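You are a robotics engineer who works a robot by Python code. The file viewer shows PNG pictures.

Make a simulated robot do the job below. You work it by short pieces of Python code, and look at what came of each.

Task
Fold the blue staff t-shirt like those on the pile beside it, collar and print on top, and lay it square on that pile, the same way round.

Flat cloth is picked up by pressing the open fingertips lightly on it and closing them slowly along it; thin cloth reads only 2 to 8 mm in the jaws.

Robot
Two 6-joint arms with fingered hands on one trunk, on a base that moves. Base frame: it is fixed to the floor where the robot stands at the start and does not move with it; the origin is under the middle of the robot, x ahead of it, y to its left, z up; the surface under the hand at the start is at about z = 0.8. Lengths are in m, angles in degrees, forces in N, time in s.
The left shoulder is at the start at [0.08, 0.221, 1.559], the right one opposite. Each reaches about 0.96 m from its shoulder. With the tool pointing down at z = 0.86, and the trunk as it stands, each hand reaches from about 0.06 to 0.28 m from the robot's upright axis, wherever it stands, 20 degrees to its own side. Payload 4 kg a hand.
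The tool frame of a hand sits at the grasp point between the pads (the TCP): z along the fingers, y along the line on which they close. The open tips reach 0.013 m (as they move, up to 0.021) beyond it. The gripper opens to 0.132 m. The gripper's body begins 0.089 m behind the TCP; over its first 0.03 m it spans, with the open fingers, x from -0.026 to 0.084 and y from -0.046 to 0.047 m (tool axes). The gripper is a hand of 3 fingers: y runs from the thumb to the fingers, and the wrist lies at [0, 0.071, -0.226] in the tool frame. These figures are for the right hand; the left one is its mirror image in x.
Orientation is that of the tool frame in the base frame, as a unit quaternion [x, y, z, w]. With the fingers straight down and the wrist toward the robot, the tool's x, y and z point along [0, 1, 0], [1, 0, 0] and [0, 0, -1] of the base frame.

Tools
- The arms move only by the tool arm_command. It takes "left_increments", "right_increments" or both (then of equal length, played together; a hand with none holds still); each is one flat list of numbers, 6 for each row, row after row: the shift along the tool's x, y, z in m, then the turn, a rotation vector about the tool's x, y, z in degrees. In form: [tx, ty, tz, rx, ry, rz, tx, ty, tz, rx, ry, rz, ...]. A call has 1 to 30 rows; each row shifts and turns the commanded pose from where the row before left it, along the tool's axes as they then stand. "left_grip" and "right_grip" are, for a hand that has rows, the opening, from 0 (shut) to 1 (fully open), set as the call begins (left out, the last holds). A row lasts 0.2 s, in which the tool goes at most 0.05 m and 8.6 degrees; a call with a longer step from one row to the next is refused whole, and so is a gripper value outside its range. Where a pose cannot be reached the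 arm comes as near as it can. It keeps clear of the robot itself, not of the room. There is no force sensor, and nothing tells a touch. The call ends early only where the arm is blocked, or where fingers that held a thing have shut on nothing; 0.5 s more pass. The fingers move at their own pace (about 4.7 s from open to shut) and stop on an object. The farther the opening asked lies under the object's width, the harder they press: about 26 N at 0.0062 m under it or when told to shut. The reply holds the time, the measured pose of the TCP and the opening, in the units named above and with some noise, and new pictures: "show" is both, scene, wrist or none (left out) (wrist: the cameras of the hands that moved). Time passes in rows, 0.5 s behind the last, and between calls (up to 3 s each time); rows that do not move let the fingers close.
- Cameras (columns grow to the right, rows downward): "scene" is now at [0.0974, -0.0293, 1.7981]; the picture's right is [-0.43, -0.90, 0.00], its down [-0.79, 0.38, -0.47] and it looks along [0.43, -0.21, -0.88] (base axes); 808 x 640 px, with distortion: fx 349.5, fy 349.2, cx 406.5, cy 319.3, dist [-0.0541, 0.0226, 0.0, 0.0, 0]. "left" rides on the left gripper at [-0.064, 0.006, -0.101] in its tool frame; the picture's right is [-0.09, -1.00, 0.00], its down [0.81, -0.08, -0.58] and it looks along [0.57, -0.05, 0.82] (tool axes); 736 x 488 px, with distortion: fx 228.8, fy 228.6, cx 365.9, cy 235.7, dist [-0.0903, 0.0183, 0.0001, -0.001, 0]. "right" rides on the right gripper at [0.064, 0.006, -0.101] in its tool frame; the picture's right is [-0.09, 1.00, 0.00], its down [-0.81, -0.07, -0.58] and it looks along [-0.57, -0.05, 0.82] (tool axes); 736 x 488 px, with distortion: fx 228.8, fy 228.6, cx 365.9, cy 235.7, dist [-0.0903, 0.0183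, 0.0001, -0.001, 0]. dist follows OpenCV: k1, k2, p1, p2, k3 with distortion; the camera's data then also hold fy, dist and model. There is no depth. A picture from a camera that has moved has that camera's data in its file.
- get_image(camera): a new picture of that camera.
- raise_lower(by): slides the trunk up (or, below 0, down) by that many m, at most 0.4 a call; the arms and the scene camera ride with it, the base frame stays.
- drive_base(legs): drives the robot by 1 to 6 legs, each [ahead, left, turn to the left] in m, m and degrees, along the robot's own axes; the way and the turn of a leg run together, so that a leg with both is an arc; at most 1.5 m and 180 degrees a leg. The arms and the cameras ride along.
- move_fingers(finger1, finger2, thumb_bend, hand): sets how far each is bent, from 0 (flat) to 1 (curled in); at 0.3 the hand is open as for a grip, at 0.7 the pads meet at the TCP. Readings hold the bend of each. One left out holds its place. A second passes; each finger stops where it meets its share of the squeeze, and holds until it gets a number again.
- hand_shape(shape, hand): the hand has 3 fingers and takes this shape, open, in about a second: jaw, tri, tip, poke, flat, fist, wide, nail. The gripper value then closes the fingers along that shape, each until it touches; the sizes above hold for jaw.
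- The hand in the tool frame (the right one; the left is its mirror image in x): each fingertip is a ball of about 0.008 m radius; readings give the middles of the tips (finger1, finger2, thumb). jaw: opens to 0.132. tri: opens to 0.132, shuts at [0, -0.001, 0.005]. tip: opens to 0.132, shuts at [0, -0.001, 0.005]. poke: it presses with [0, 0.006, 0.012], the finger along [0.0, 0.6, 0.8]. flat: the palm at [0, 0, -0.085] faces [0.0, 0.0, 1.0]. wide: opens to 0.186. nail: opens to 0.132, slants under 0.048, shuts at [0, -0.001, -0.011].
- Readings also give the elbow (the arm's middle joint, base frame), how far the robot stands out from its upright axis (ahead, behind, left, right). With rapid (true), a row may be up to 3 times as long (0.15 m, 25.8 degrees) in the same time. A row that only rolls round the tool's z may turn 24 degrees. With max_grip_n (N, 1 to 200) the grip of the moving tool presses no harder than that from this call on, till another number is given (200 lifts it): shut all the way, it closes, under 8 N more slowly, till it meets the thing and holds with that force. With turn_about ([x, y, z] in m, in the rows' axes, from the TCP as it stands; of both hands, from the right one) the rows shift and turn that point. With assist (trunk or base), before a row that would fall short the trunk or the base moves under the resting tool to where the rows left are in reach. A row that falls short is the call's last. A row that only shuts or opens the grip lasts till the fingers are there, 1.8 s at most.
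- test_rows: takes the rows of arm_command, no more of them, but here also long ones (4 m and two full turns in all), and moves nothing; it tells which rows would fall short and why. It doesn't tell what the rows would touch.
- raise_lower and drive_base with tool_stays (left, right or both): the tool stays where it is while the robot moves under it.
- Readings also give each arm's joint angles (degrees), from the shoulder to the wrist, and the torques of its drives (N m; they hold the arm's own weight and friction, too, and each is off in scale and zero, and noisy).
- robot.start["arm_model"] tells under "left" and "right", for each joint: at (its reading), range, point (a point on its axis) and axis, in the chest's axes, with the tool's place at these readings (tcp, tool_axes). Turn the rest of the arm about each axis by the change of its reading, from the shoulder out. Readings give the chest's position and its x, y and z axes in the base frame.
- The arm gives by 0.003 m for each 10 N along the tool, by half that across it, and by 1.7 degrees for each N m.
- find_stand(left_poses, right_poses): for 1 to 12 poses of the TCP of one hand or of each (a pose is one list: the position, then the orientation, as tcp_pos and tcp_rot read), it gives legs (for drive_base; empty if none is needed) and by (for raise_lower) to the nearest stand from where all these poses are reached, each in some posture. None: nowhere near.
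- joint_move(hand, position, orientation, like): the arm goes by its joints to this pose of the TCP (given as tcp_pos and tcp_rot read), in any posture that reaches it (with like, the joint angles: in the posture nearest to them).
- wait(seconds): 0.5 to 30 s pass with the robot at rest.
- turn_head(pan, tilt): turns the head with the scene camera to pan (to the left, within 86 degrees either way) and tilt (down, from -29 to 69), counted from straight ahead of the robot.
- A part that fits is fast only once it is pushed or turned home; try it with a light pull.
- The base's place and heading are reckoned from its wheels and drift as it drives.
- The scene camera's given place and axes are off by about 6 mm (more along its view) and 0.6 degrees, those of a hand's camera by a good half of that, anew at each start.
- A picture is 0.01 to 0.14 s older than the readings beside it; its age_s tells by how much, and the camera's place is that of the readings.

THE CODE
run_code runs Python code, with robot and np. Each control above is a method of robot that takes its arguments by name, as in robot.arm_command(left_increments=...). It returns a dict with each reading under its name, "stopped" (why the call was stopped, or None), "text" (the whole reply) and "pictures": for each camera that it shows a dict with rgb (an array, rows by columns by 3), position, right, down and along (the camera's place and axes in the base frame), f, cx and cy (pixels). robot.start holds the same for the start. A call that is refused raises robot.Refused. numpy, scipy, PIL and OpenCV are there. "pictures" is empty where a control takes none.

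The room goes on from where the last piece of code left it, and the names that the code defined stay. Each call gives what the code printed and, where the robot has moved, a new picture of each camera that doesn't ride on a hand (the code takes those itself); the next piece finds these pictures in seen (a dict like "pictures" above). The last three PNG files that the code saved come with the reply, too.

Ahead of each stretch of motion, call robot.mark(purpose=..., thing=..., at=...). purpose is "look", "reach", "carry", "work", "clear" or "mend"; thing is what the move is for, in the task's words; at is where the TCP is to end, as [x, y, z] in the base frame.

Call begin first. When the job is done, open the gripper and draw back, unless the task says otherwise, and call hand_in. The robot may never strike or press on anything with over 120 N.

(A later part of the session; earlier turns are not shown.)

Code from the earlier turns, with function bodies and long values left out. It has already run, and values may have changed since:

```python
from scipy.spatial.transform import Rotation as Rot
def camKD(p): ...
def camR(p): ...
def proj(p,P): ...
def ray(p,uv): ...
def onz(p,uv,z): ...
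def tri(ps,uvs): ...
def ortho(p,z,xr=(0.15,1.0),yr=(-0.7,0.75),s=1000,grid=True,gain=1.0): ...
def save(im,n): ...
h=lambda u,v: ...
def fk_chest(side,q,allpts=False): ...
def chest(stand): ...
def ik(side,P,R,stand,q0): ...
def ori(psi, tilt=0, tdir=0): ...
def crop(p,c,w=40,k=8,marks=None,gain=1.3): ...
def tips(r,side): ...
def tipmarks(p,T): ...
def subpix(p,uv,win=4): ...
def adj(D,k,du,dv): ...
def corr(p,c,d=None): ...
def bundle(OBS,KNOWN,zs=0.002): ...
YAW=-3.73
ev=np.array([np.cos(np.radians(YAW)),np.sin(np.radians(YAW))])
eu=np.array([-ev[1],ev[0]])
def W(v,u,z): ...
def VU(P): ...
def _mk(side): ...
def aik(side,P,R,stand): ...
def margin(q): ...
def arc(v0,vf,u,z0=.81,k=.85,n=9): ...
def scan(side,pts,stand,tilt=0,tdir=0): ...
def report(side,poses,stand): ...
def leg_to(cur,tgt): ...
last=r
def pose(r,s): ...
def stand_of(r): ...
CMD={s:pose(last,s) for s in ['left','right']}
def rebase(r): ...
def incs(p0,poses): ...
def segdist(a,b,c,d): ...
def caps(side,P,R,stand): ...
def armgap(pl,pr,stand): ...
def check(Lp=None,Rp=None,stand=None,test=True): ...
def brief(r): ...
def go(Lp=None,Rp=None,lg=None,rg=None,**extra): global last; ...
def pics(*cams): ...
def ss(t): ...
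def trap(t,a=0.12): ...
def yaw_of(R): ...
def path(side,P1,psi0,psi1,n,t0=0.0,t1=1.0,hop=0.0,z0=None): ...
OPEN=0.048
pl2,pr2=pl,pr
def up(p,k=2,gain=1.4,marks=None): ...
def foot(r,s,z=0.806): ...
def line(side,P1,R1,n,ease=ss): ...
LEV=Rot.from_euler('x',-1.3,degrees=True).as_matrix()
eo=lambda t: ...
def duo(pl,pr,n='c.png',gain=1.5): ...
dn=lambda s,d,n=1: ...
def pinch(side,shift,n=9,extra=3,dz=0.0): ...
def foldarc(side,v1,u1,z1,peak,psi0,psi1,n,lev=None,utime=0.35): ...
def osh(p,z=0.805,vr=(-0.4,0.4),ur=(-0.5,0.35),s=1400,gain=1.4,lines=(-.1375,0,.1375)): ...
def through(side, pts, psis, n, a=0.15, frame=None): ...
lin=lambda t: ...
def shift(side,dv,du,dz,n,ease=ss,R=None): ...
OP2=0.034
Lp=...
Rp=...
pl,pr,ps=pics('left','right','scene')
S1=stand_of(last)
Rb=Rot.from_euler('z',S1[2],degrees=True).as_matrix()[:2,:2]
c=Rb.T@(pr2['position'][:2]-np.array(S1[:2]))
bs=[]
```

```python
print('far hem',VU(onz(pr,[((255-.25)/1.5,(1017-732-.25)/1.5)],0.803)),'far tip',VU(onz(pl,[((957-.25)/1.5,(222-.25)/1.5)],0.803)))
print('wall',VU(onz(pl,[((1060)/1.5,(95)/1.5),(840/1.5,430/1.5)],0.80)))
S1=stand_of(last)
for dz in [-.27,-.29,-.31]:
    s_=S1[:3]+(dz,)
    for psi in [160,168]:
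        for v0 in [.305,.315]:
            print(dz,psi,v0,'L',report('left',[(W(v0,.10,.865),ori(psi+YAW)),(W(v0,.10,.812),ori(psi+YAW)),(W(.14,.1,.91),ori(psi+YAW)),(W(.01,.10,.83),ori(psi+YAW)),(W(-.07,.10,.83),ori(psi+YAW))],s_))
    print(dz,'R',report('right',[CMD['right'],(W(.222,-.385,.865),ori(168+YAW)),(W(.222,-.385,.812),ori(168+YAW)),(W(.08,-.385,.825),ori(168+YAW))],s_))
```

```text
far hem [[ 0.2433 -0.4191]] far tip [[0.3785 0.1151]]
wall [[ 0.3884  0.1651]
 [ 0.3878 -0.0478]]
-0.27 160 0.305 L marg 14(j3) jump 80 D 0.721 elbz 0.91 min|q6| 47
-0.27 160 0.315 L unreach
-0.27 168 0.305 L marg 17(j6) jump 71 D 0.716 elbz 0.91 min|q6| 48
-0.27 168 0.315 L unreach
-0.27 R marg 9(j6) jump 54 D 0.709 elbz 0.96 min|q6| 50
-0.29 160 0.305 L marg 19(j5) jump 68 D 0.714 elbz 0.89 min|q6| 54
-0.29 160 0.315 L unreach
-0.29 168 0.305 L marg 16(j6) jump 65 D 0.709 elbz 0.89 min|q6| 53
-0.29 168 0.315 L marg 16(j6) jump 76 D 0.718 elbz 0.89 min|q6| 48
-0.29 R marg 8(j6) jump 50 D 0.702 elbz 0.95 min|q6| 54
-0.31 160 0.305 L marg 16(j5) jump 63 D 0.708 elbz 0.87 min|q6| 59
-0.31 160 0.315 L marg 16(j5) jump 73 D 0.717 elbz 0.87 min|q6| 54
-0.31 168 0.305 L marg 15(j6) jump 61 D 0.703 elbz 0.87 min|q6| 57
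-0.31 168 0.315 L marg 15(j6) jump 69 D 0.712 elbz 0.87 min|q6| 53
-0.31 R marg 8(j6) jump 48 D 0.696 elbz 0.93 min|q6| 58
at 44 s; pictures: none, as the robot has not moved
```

```python
cL2=np.array([0.306,0.100]); cR2=np.array([0.2455-0.002-OP2/2-0.008,-0.419+0.034])
robot.mark(purpose='reach',thing='far sleeve and hem corner of the blue t-shirt',at=list(W(*cL2,0.815)))
r=robot.raise_lower(by=-0.295,tool_stays='both'); last=r; brief(r); print(r['left_elbow'],r['right_elbow'],r['chest position'])
rebase(r)
psL=168+YAW; psR=166+YAW
Lp=line('left',W(*cL2,0.838),ori(psL)@LEV,8); Rp=line('right',W(*cR2,0.838),ori(psR)@LEV,8)
kw=check(Lp,Rp)
```

```text
t 49.1 stopped None chest z 1.2643
left P [ 0.7487 -0.0091  0.8776] vu [0.1619 0.0989] err [-2.9901  1.1227  2.6   ] ang 0.2 w 0.0338 bend [0.6, 0.6, 0.6]
   tips [[-0.0121, 0.025, 0.0045], [0.0124, 0.0253, 0.0049], [-0.0007, -0.0262, 0.0037]] tipz [0.8732 0.8727 0.8739] 
   q [28.4, 29.2, 0.0, 92.9, 15.9, -85.1, 158.7] tq [-0.26, 16.17, -0.24, 7.38, 0.05, 0.68, -0.23]
right P [ 0.6287 -0.4859  0.8811] vu [ 0.0732 -0.3847] err [-1.6943  1.4425  3.1   ] ang 0.0 w 0.0345 bend [0.6, 0.6, 0.6]
   tips [[0.0117, 0.024, 0.0043], [-0.0122, 0.0253, 0.0047], [0.0004, -0.0266, 0.0044]] tipz [0.8768 0.8764 0.8767] 
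   q [-23.1, 27.4, 0.0, 96.6, -12.7, -85.6, -163.6] tq [-1.56, 16.18, 0.73, 7.22, -0.03, 0.45, -0.26]
[0.375, -0.067, 0.956] [0.254, -0.515, 0.949] [0.034, -0.309, 1.2643]
left 8 rows; max step 0.027 m 0.7 deg; marg 13(j6) jump 10 D 0.705 elbz 0.96 min|q6| 58
right 8 rows; max step 0.028 m 1.1 deg; marg 8(j6) jump 10 D 0.695 elbz 0.95 min|q6| 61
arm gap 0.291
every row is in reach
left fingertips at the last pose, as now bent (base frame): [[0.872, 0.001, 0.833], [0.866, -0.022, 0.833], [0.918, -0.024, 0.833]]
right fingertips at the last pose, as now bent (base frame): [[0.747, -0.499, 0.833], [0.753, -0.476, 0.833], [0.798, -0.503, 0.833]]
at 49 s; pictures: scene
```

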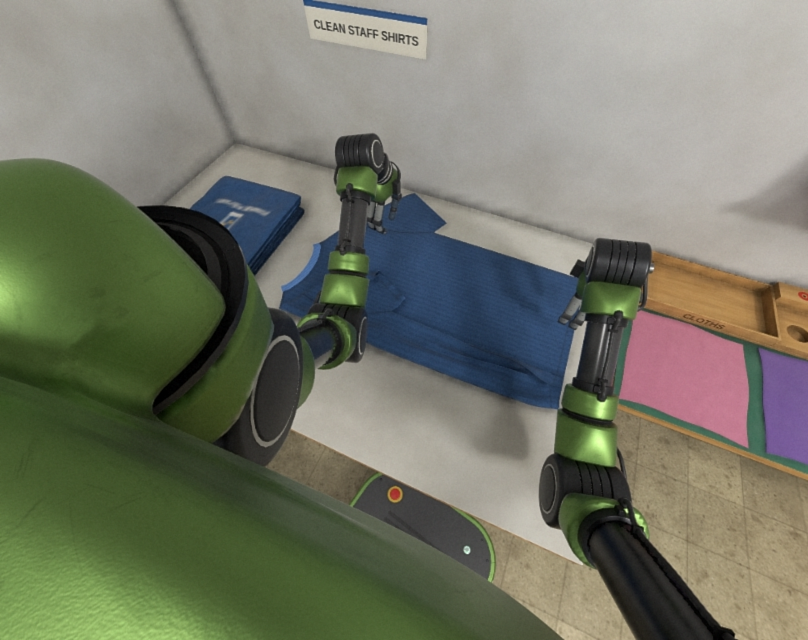

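```python
r=go(Lp,Rp)
pl,pr=pics('left','right')
save(np.vstack([up(pl,2,marks=foot(r,'left',.803))[100:800],up(pr,2,marks=foot(r,'right',.803))[100:800]]),'c.png')
print(VU(tips(r,'left')),VU(tips(r,'right')),r['left_elbow'])
```

```text
t 51.3 stopped None chest z 1.2643
left P [ 0.8931 -0.0176  0.8379] vu [0.3066 0.0998] err [ 0.5784 -0.2003 -0.1   ] ang 0.3 w 0.0338 bend [0.6, 0.6, 0.6]
   tips [[-0.0121, 0.025, 0.0045], [0.0124, 0.0253, 0.0049], [-0.0007, -0.0262, 0.0037]] tipz [0.8339 0.8336 0.8337] 
   q [25.2, 54.5, 0.0, 40.2, 18.6, -60.1, 150.1] tq [-0.42, 21.64, 0.43, 7.71, 0.2, 0.75, -0.24]
right P [ 0.7733 -0.4957  0.8368] vu [ 0.2181 -0.385 ] err [-0.3553 -0.02   -1.2   ] ang 0.3 w 0.0345 bend [0.6, 0.6, 0.6]
   tips [[0.0117, 0.024, 0.0043], [-0.0122, 0.0253, 0.0047], [0.0004, -0.0266, 0.0044]] tipz [0.833  0.8326 0.8319] 
   q [-20.9, 51.0, 0.0, 46.8, -16.4, -62.1, -153.5] tq [-1.54, 23.19, 0.44, 6.97, -0.17, 0.59, -0.13]
[[0.2845 0.1168]
 [0.2792 0.0929]
 [0.3323 0.0952]] [[ 0.192  -0.3907]
 [ 0.1964 -0.3672]
 [ 0.2438 -0.3917]] [0.487, -0.059, 1.078]
at 51 s; pictures: scene, c.png
```

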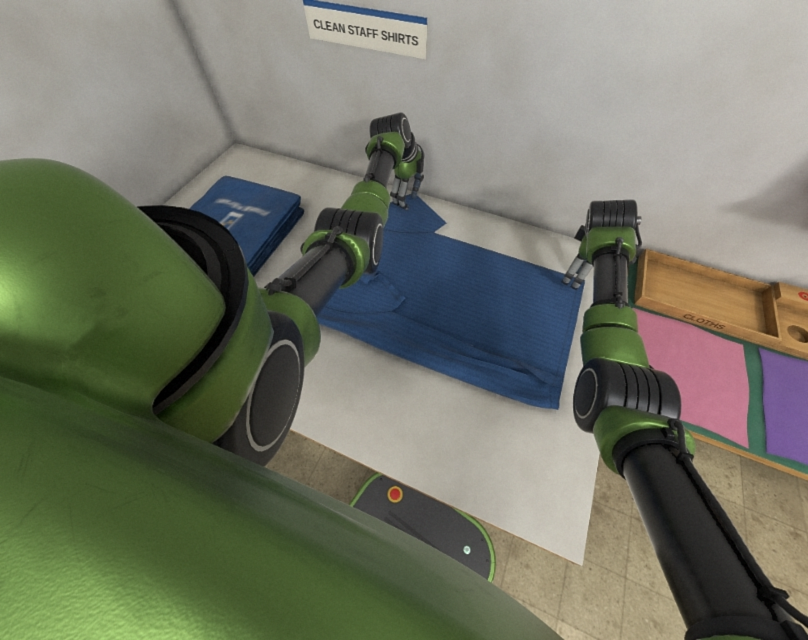

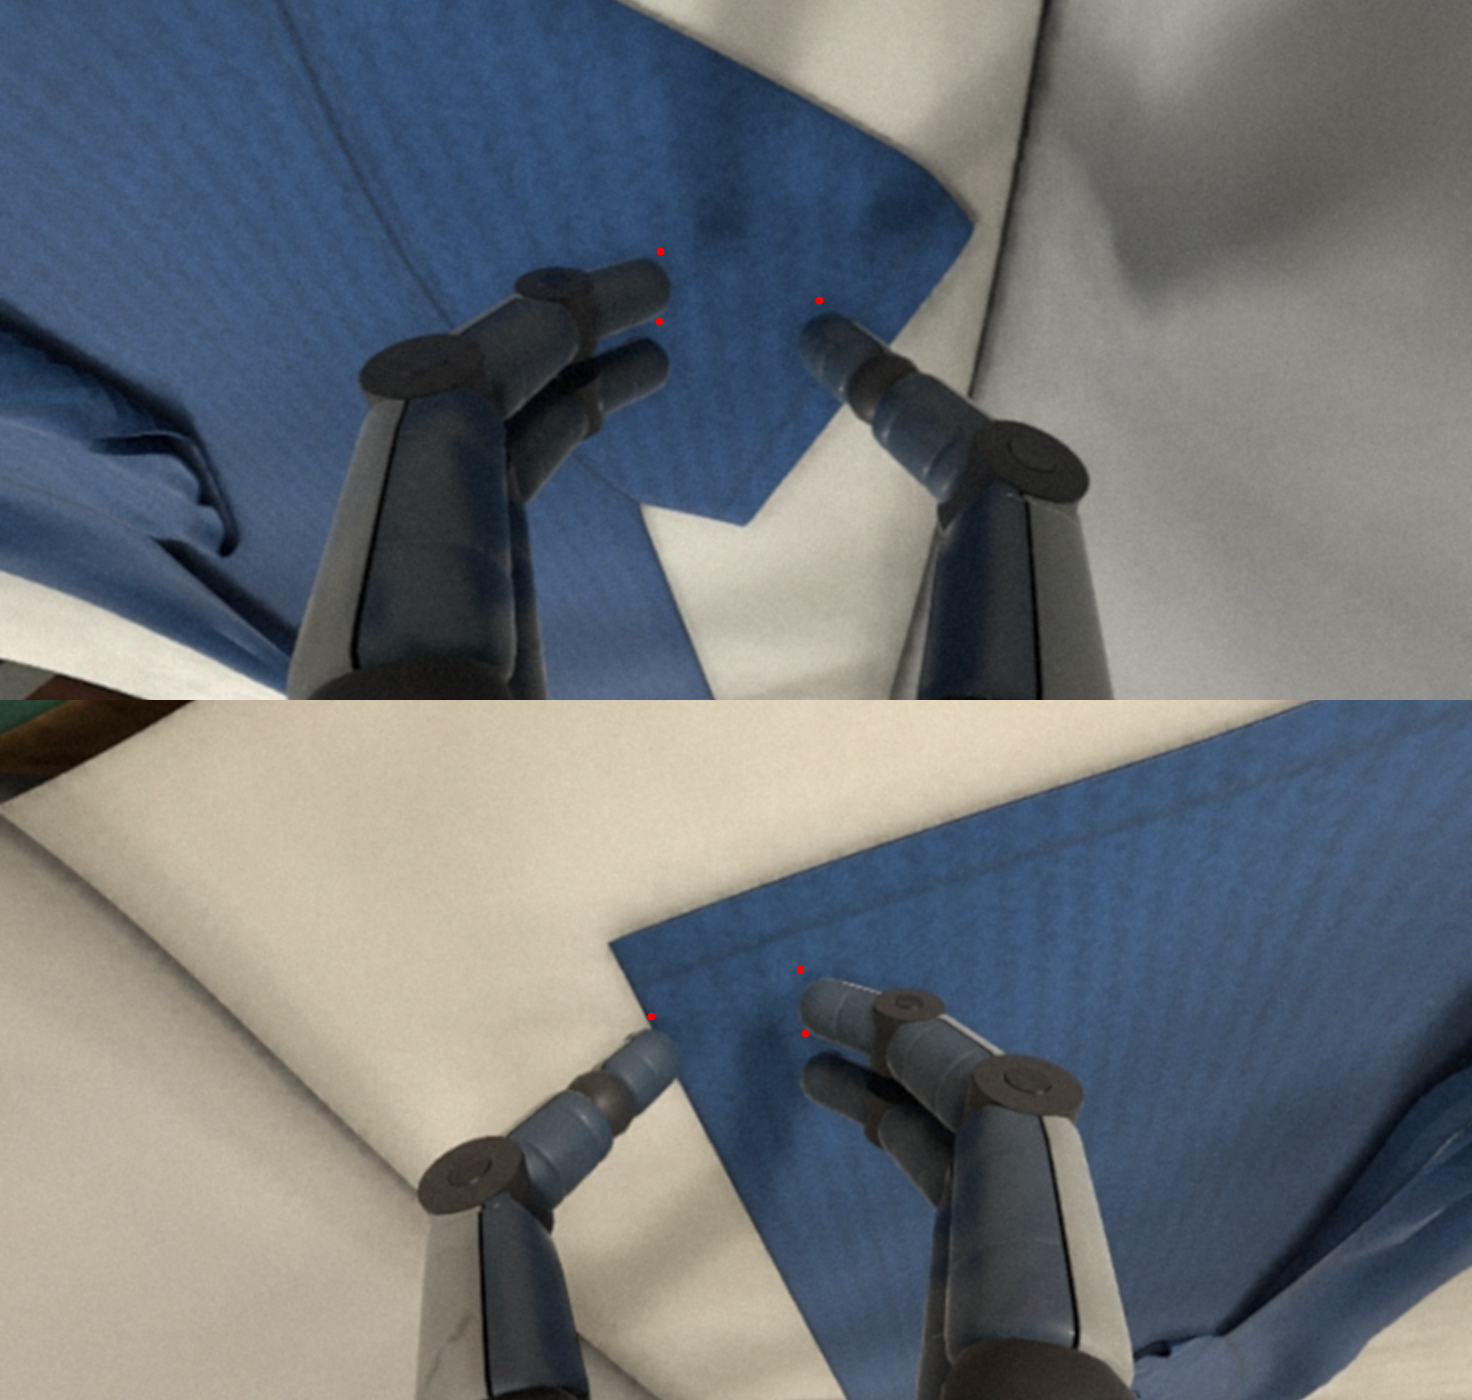

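```python
Lp=line('left',W(0.307,0.095,0.8125),CMD['left'][1],4,eo); Rp=line('right',W(cR2[0]-0.0005,cR2[1],0.8128),CMD['right'][1],4,eo)
r=go(Lp,Rp)
```

```text
t 52.8 stopped None chest z 1.2644
left P [ 0.8955 -0.0219  0.8156] vu [0.3093 0.0957] err [2.3058 0.5541 3.1   ] ang 0.5 w 0.0351 bend [0.6, 0.6, 0.6]
   tips [[-0.0121, 0.025, 0.0045], [0.0124, 0.0253, 0.0049], [0.0001, -0.0247, 0.0034]] tipz [0.8114 0.8111 0.8118] 
   q [24.7, 55.8, 0.0, 33.8, 19.5, -54.7, 148.5] tq [-0.42, 18.77, 0.14, 5.94, 0.06, 0.47, -0.16]
right P [ 0.7737 -0.4957  0.8152] vu [ 0.2185 -0.385 ] err [ 0.5436 -0.0525  2.4   ] ang 0.5 w 0.0346 bend [0.6, 0.6, 0.6]
   tips [[0.0125, 0.0256, 0.0045], [-0.0122, 0.0253, 0.0047], [0.0004, -0.0266, 0.0044]] tipz [0.8111 0.8109 0.8104] 
   q [-20.9, 51.4, 0.0, 42.3, -17.2, -57.9, -152.1] tq [-1.96, 19.67, 0.2, 5.15, 0.09, 0.36, -0.18]
at 53 s; pictures: scene
```

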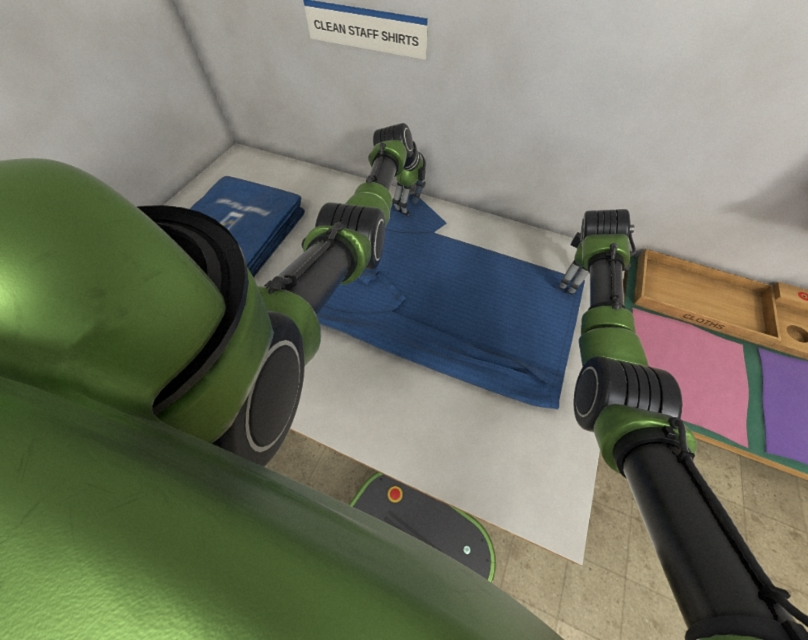

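```python
r=go(pinch('left',.018,n=6,extra=4),pinch('right',.018,n=6,extra=4),0,0)
pl,pr=pics('left','right'); duo(pl,pr)
```

```text
t 55.5 stopped None chest z 1.2643
left P [ 0.8775 -0.0181  0.816 ] vu [0.2911 0.0983] err [ 1.6317 -0.5257  3.5   ] ang 0.4 w 0.0 bend [0.71, 0.72, 0.72]
   tips [[-0.0125, 0.0045, 0.0051], [0.0122, 0.0023, 0.0045], [-0.0003, -0.0088, 0.0026]] tipz [0.8109 0.8116 0.8132] 
   q [25.3, 50.3, 0.0, 44.5, 18.7, -60.0, 149.9] tq [0.1, 16.75, -0.15, 6.16, -0.05, 0.49, -0.25]
right P [ 0.7564 -0.4898  0.8155] vu [ 0.2009 -0.3803] err [0.3886 0.3659 2.7   ] ang 0.4 w 0.0 bend [0.71, 0.71, 0.7]
   tips [[0.0128, 0.004, 0.005], [-0.0123, 0.0052, 0.0053], [0.0003, -0.0074, 0.0044]] tipz [0.8105 0.8103 0.811 ] 
   q [-21.6, 46.9, 0.0, 50.7, -16.9, -62.0, -152.7] tq [-1.35, 17.94, 0.5, 5.12, 0.08, 0.1, -0.24]
at 56 s; pictures: scene, c.png
```

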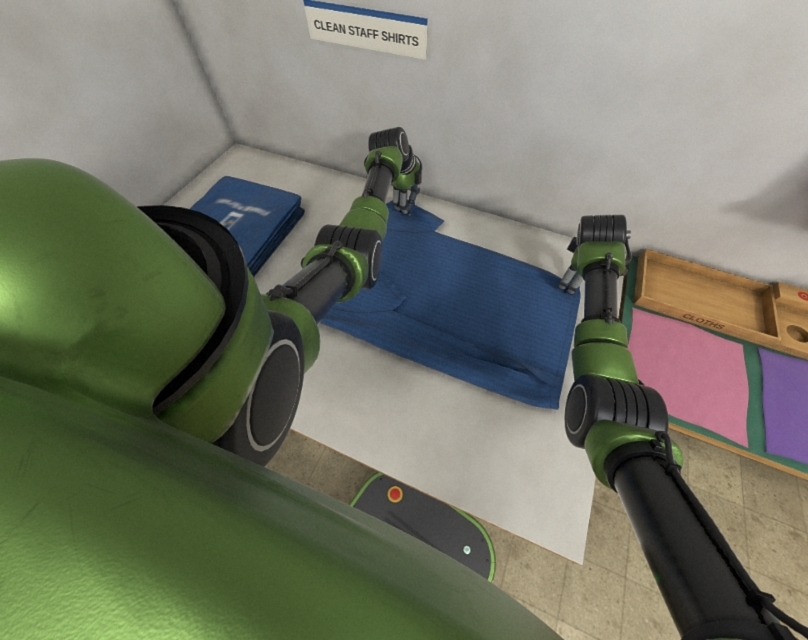

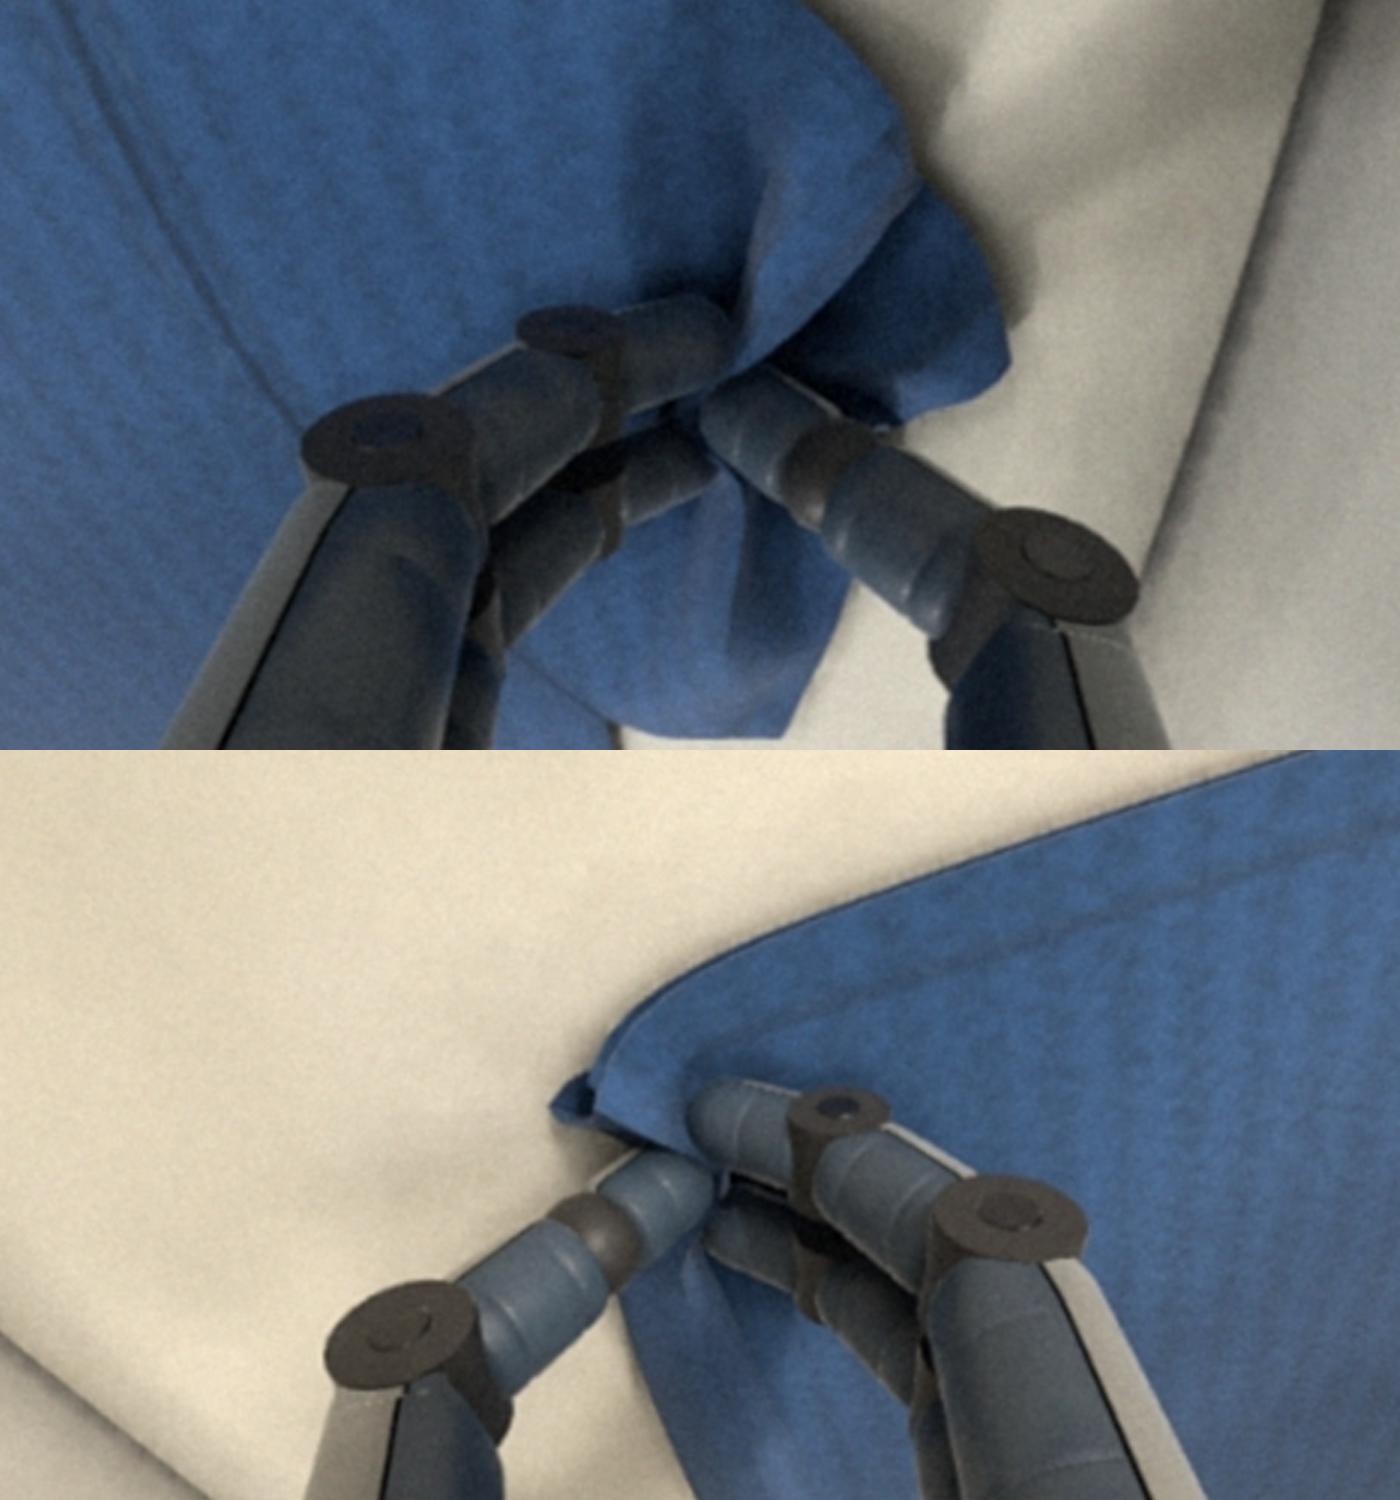

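```python
FL_=through('left',[(0.262,0.098,0.856),(0.205,0.098,0.892),(0.137,0.098,0.910),(0.075,0.098,0.885),(0.024,0.098,0.832)],(psL,160+YAW),20)
FR_=through('right',[(0.191,-0.381,0.828),(0.169,-0.382,0.839),(0.143,-0.382,0.842),(0.120,-0.382,0.835),(0.101,-0.382,0.823)],(psR,162+YAW),20)
kw=check(FL_,FR_)
robot.mark(purpose='work',thing='fold the far side of the blue t-shirt inward',at=list(FL_[-1][0]))
r=go(FL_[:11],FR_[:11]); print(r['left_elbow'],r['right_elbow'])
pl,pr,ps=pics('left','right','scene'); save(np.vstack([up(pl,1.5),up(pr,1.5)]),'c.png'); save(osh(ps,vr=(-.2,.4)),'o_s.png')
```

```text
left 20 rows; max step 0.021 m 0.5 deg; marg 19(j6) jump 6 D 0.697 elbz 0.90 min|q6| 59
right 20 rows; max step 0.008 m 0.2 deg; marg 19(j6) jump 3 D 0.686 elbz 0.96 min|q6| 61
arm gap 0.292
every row is in reach
left fingertips at the last pose, as now bent (base frame): [[0.613, 0.011, 0.825], [0.604, -0.011, 0.825], [0.619, -0.005, 0.827]]
right fingertips at the last pose, as now bent (base frame): [[0.648, -0.495, 0.817], [0.656, -0.472, 0.817], [0.664, -0.488, 0.818]]
t 58.4 stopped None chest z 1.2643
left P [ 0.7378 -0.0097  0.908 ] vu [0.1511 0.0976] err [ 0.2858 -0.4015 -0.8331] ang 0.4 w 0.0 bend [0.71, 0.72, 0.72]
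   tips [[-0.0125, 0.0045, 0.0051], [0.0122, 0.0023, 0.0045], [-0.0003, -0.0088, 0.0026]] tipz [0.9029 0.9035 0.9054] 
   q [29.6, 30.7, 0.0, 96.3, 21.3, -92.1, 152.8] tq [0.41, 16.13, 0.45, 6.77, 0.15, 0.64, -0.1]
right P [ 0.7033 -0.4878  0.8406] vu [ 0.1478 -0.3817] err [-0.4186  0.3143 -1.2296] ang 0.3 w 0.0 bend [0.71, 0.71, 0.7]
   tips [[0.0128, 0.004, 0.005], [-0.0123, 0.0052, 0.0053], [0.0003, -0.0074, 0.0044]] tipz [0.8356 0.8354 0.8361] 
   q [-22.6, 37.1, 0.0, 72.9, -17.5, -74.5, -153.4] tq [-1.33, 20.56, 0.33, 6.78, -0.24, 0.34, -0.35]
[0.381, -0.061, 0.961] [0.304, -0.51, 0.988]
at 59 s; pictures: scene, c.png, o_s.png
```

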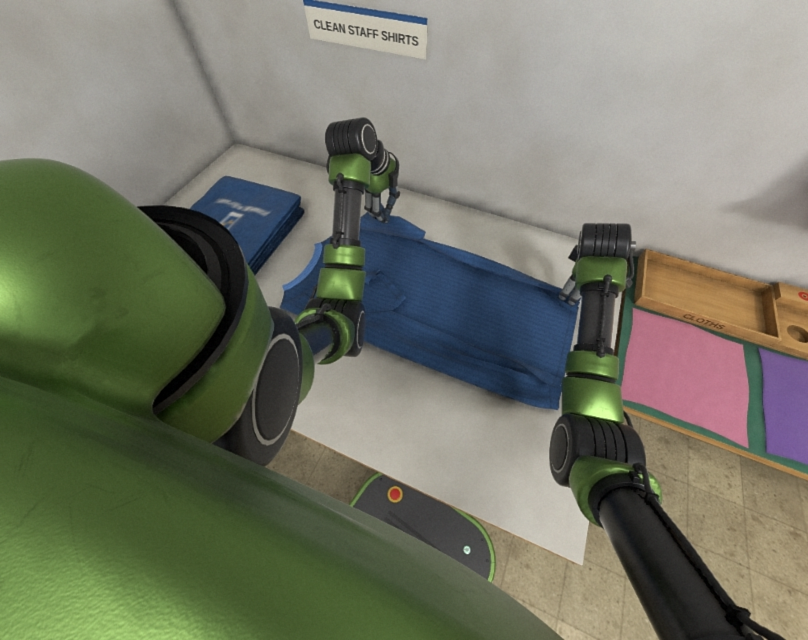

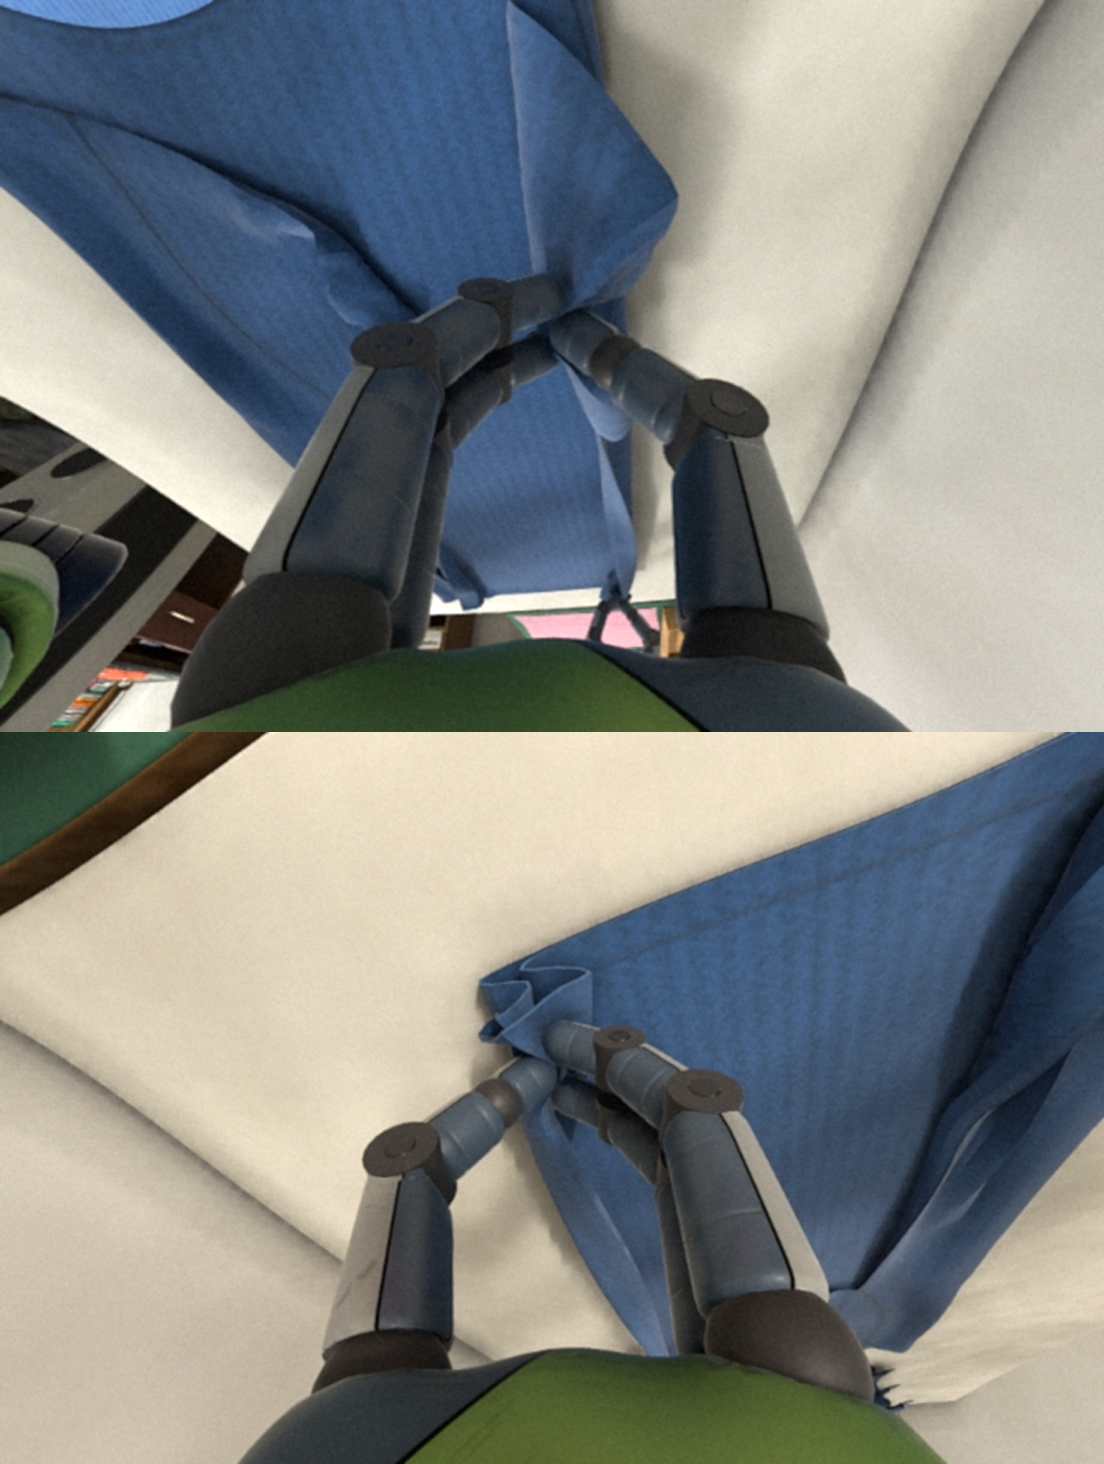

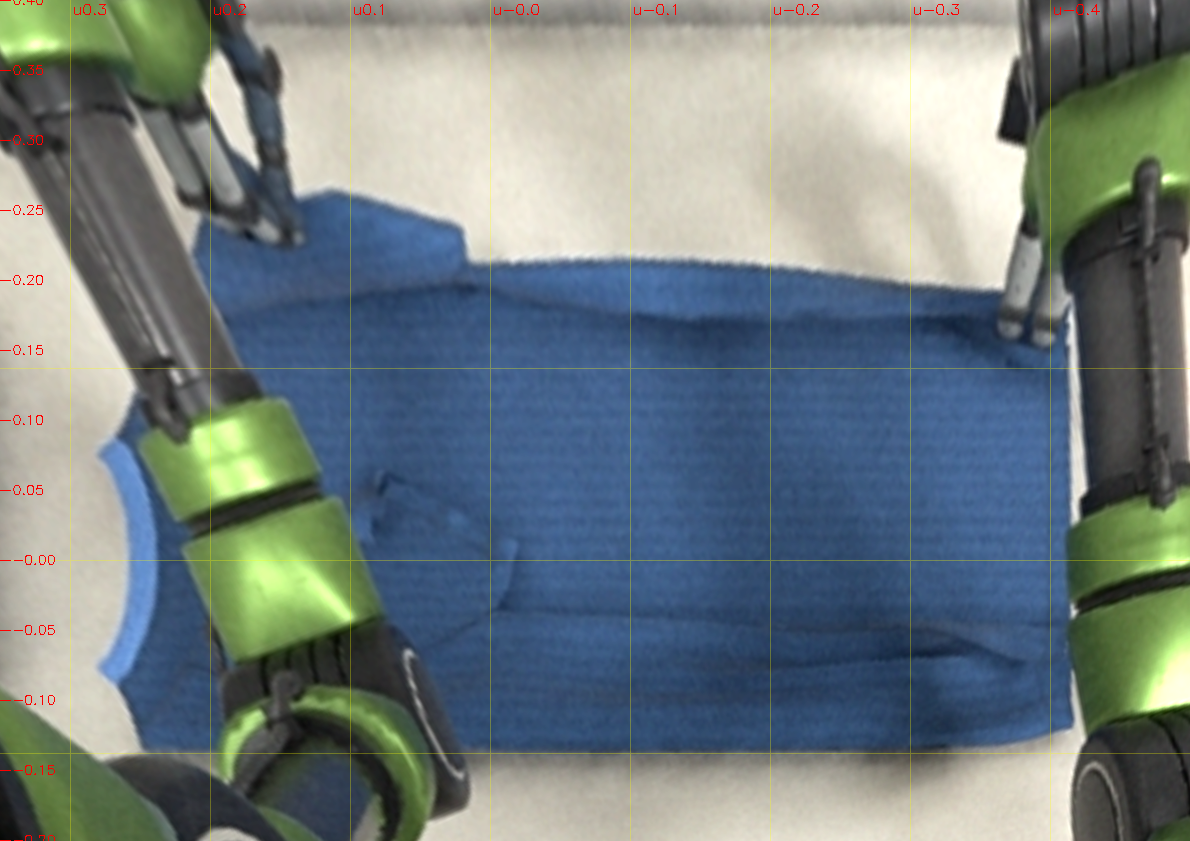

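```python
r=go(FL_[11:],FR_[11:]); print(r['left_elbow'],r['right_elbow'])
pl,pr,ps=pics('left','right','scene'); save(np.vstack([up(pl,1.5),up(pr,1.5)]),'c.png'); save(osh(ps,vr=(-.2,.3)),'o_s.png')
save(np.hstack([osh(pl,vr=(-.2,.3),ur=(-.1,.32)),osh(pr,vr=(-.2,.3),ur=(-.46,-.1))]),'o_l.png')
```

```text
t 61.8 stopped None chest z 1.2643
left P [ 0.6112 -0.0024  0.8312] vu [0.0243 0.0967] err [ 0.2112 -1.35   -0.8   ] ang 0.2 w 0.0 bend [0.71, 0.72, 0.72]
   tips [[-0.0125, 0.0045, 0.0051], [0.0122, 0.0023, 0.0045], [-0.0003, -0.0088, 0.0026]] tipz [0.8261 0.8267 0.8286] 
   q [35.7, 9.4, 0.0, 114.1, 26.7, -92.1, 144.5] tq [0.06, 9.79, 0.64, 6.97, 0.12, 0.6, -0.09]
right P [ 0.6559 -0.4848  0.8228] vu [ 0.1003 -0.3818] err [-0.6994  0.2424 -0.2   ] ang 0.4 w 0.0 bend [0.71, 0.71, 0.7]
   tips [[0.0128, 0.004, 0.005], [-0.0123, 0.0052, 0.0053], [0.0003, -0.0074, 0.0044]] tipz [0.8178 0.8175 0.8184] 
   q [-23.9, 28.8, 0.0, 83.7, -19.3, -77.3, -151.5] tq [-1.88, 15.69, 0.79, 5.91, -0.11, 0.27, -0.33]
[0.257, -0.082, 0.901] [0.261, -0.511, 0.954]
at 62 s; pictures: scene, c.png, o_s.png, o_l.png
```

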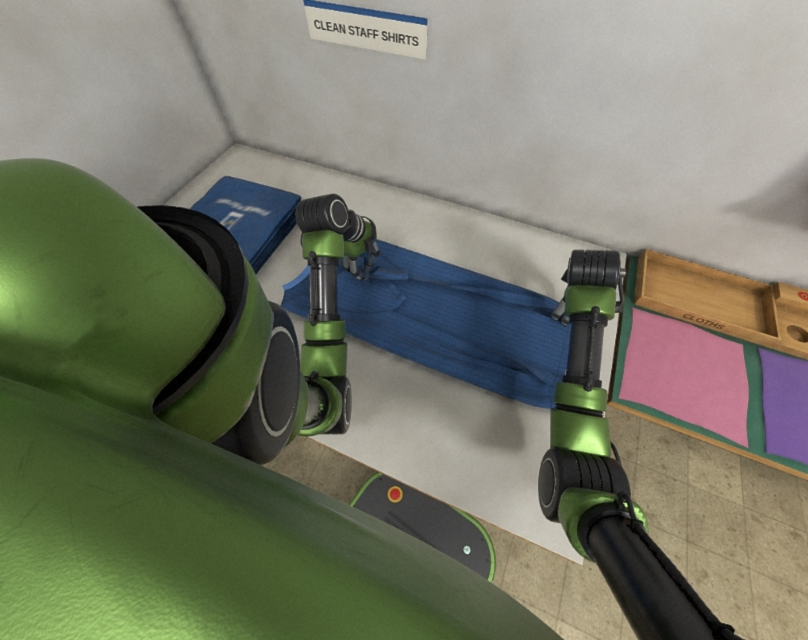

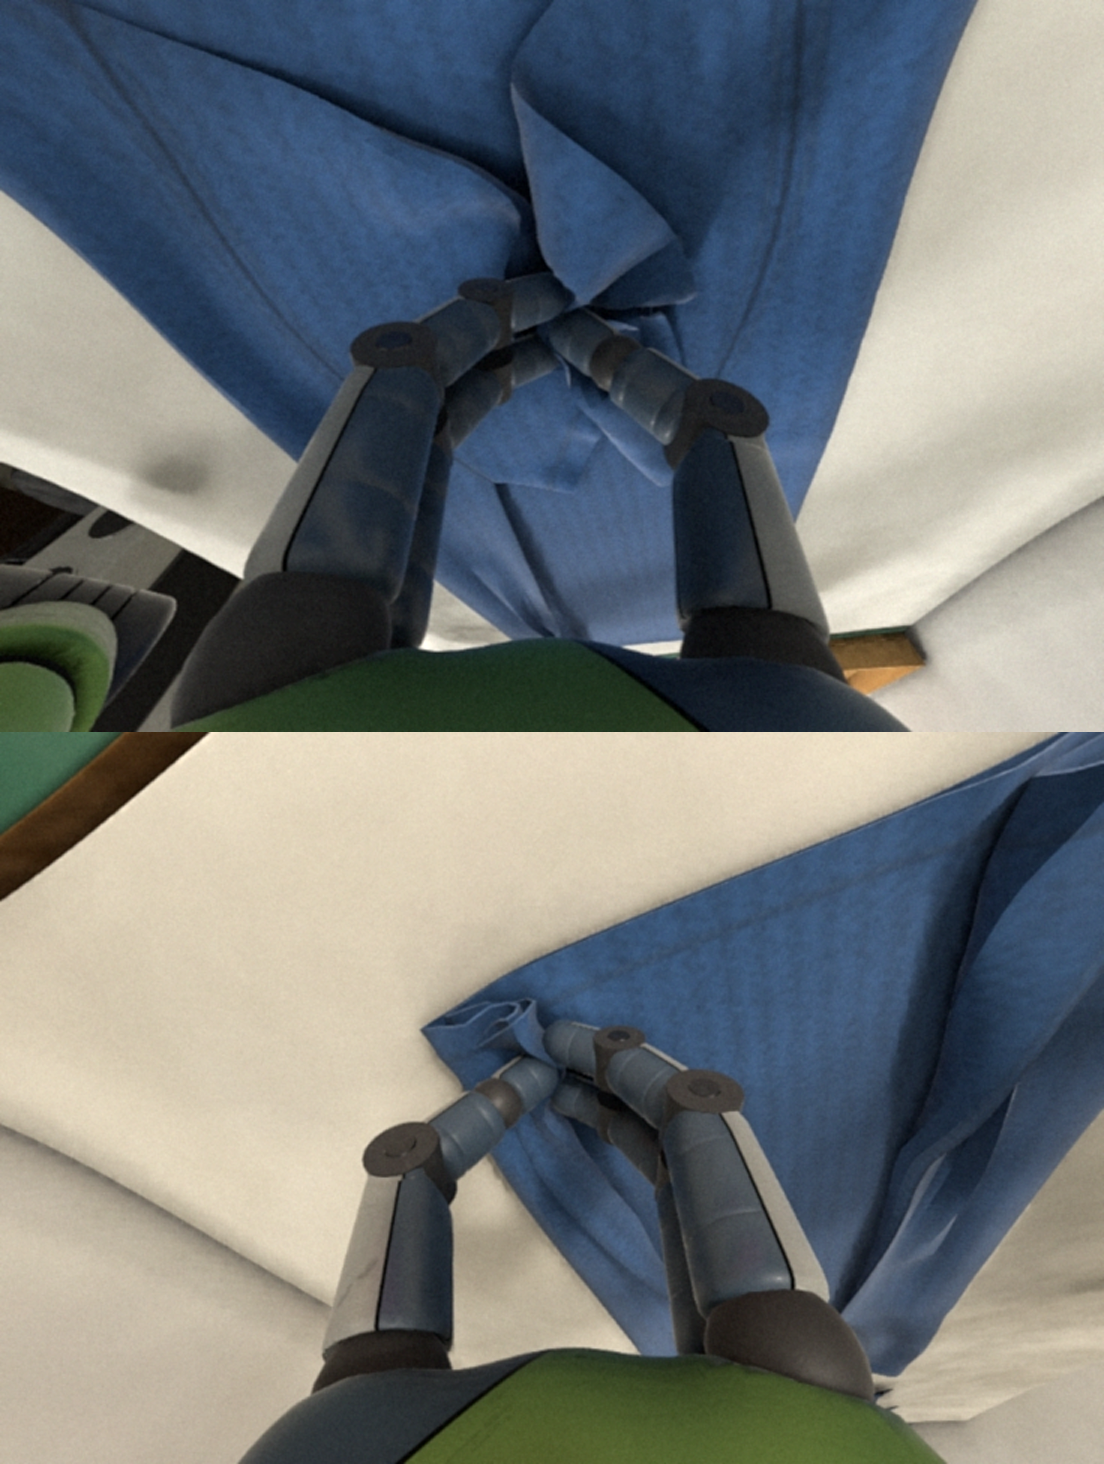

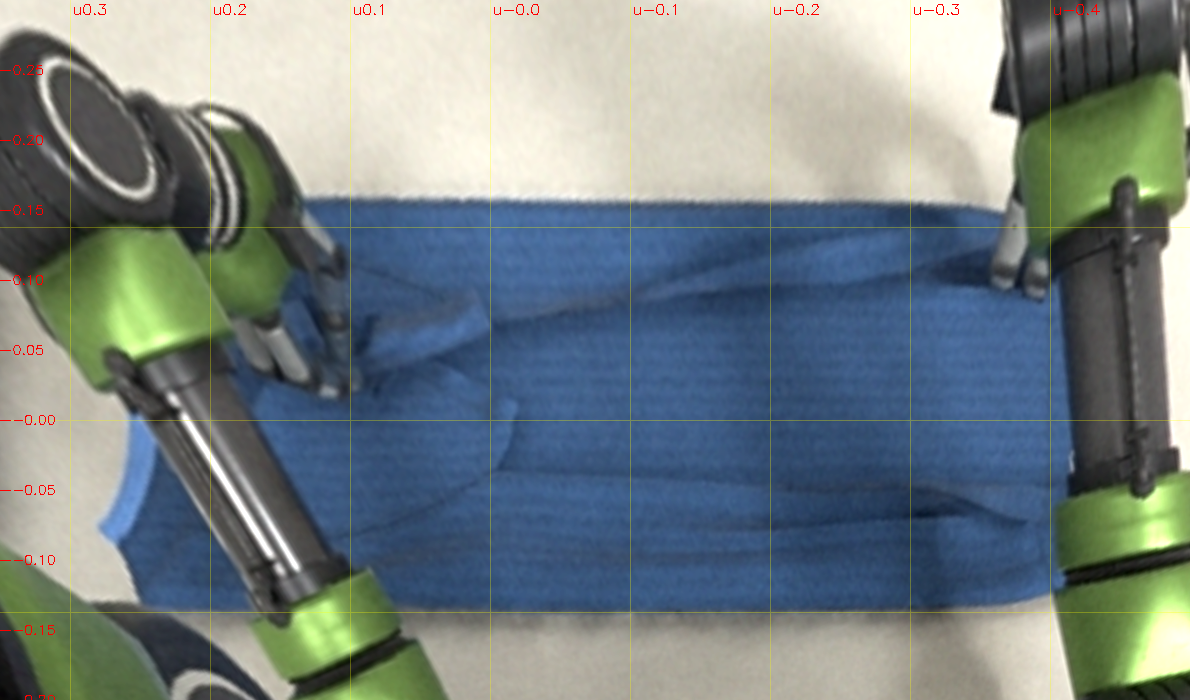

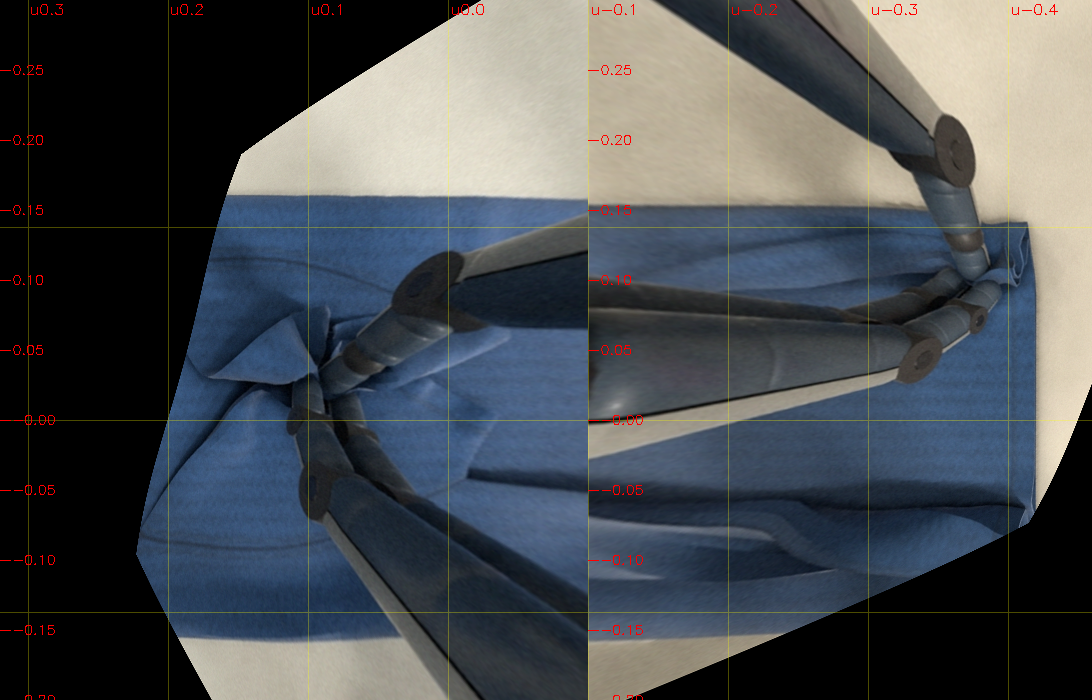

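```python
Lp=shift('left',-0.03,0.002,0.002,4); Rp=shift('right',-0.016,0.0,0.0,4)
check(Lp,Rp,test=False)
r=go(Lp,Rp); print(r['left_elbow'],r['right_elbow'])
pl,pr,ps=pics('left','right','scene'); save(np.vstack([up(pl,1.5),up(pr,1.5)]),'c.png'); save(osh(ps,z=0.81,vr=(-.2,.3)),'o_s.png')
save(np.hstack([osh(pl,z=.812,vr=(-.2,.3),ur=(-.1,.32)),osh(pr,z=.81,vr=(-.2,.3),ur=(-.46,-.1))]),'o_l.png')
```

```text
left 4 rows; max step 0.010 m 0.0 deg; marg 21(j5) jump 2 D 0.458 elbz 0.90 min|q6| 92
right 4 rows; max step 0.005 m 0.0 deg; marg 21(j6) jump 1 D 0.589 elbz 0.95 min|q6| 77
arm gap 0.291
t 63.1 stopped None chest z 1.2643
left P [0.5819 0.0019 0.8325] vu [-0.0052  0.0991] err [ 0.7175 -0.9974 -1.5   ] ang 0.2 w 0.0 bend [0.71, 0.72, 0.72]
   tips [[-0.0125, 0.0045, 0.0051], [0.0122, 0.0023, 0.0045], [-0.0003, -0.0088, 0.0026]] tipz [0.8274 0.828  0.8299] 
   q [37.8, 6.0, 0.0, 118.8, 27.9, -94.0, 143.4] tq [0.07, 8.65, 0.5, 7.47, 0.1, 0.34, -0.22]
right P [ 0.6406 -0.4842  0.8224] vu [ 0.085  -0.3822] err [-0.0333 -0.1985 -0.6   ] ang 0.2 w 0.0 bend [0.71, 0.71, 0.7]
   tips [[0.0128, 0.004, 0.005], [-0.0123, 0.0052, 0.0053], [0.0003, -0.0074, 0.0044]] tipz [0.8174 0.8171 0.818 ] 
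   q [-24.3, 26.5, 0.0, 87.3, -19.8, -78.8, -151.1] tq [-0.89, 15.12, 0.04, 6.68, -0.19, -0.03, -0.26]
[0.235, -0.087, 0.895] [0.249, -0.511, 0.946]
at 64 s; pictures: scene, c.png, o_s.png, o_l.png
```

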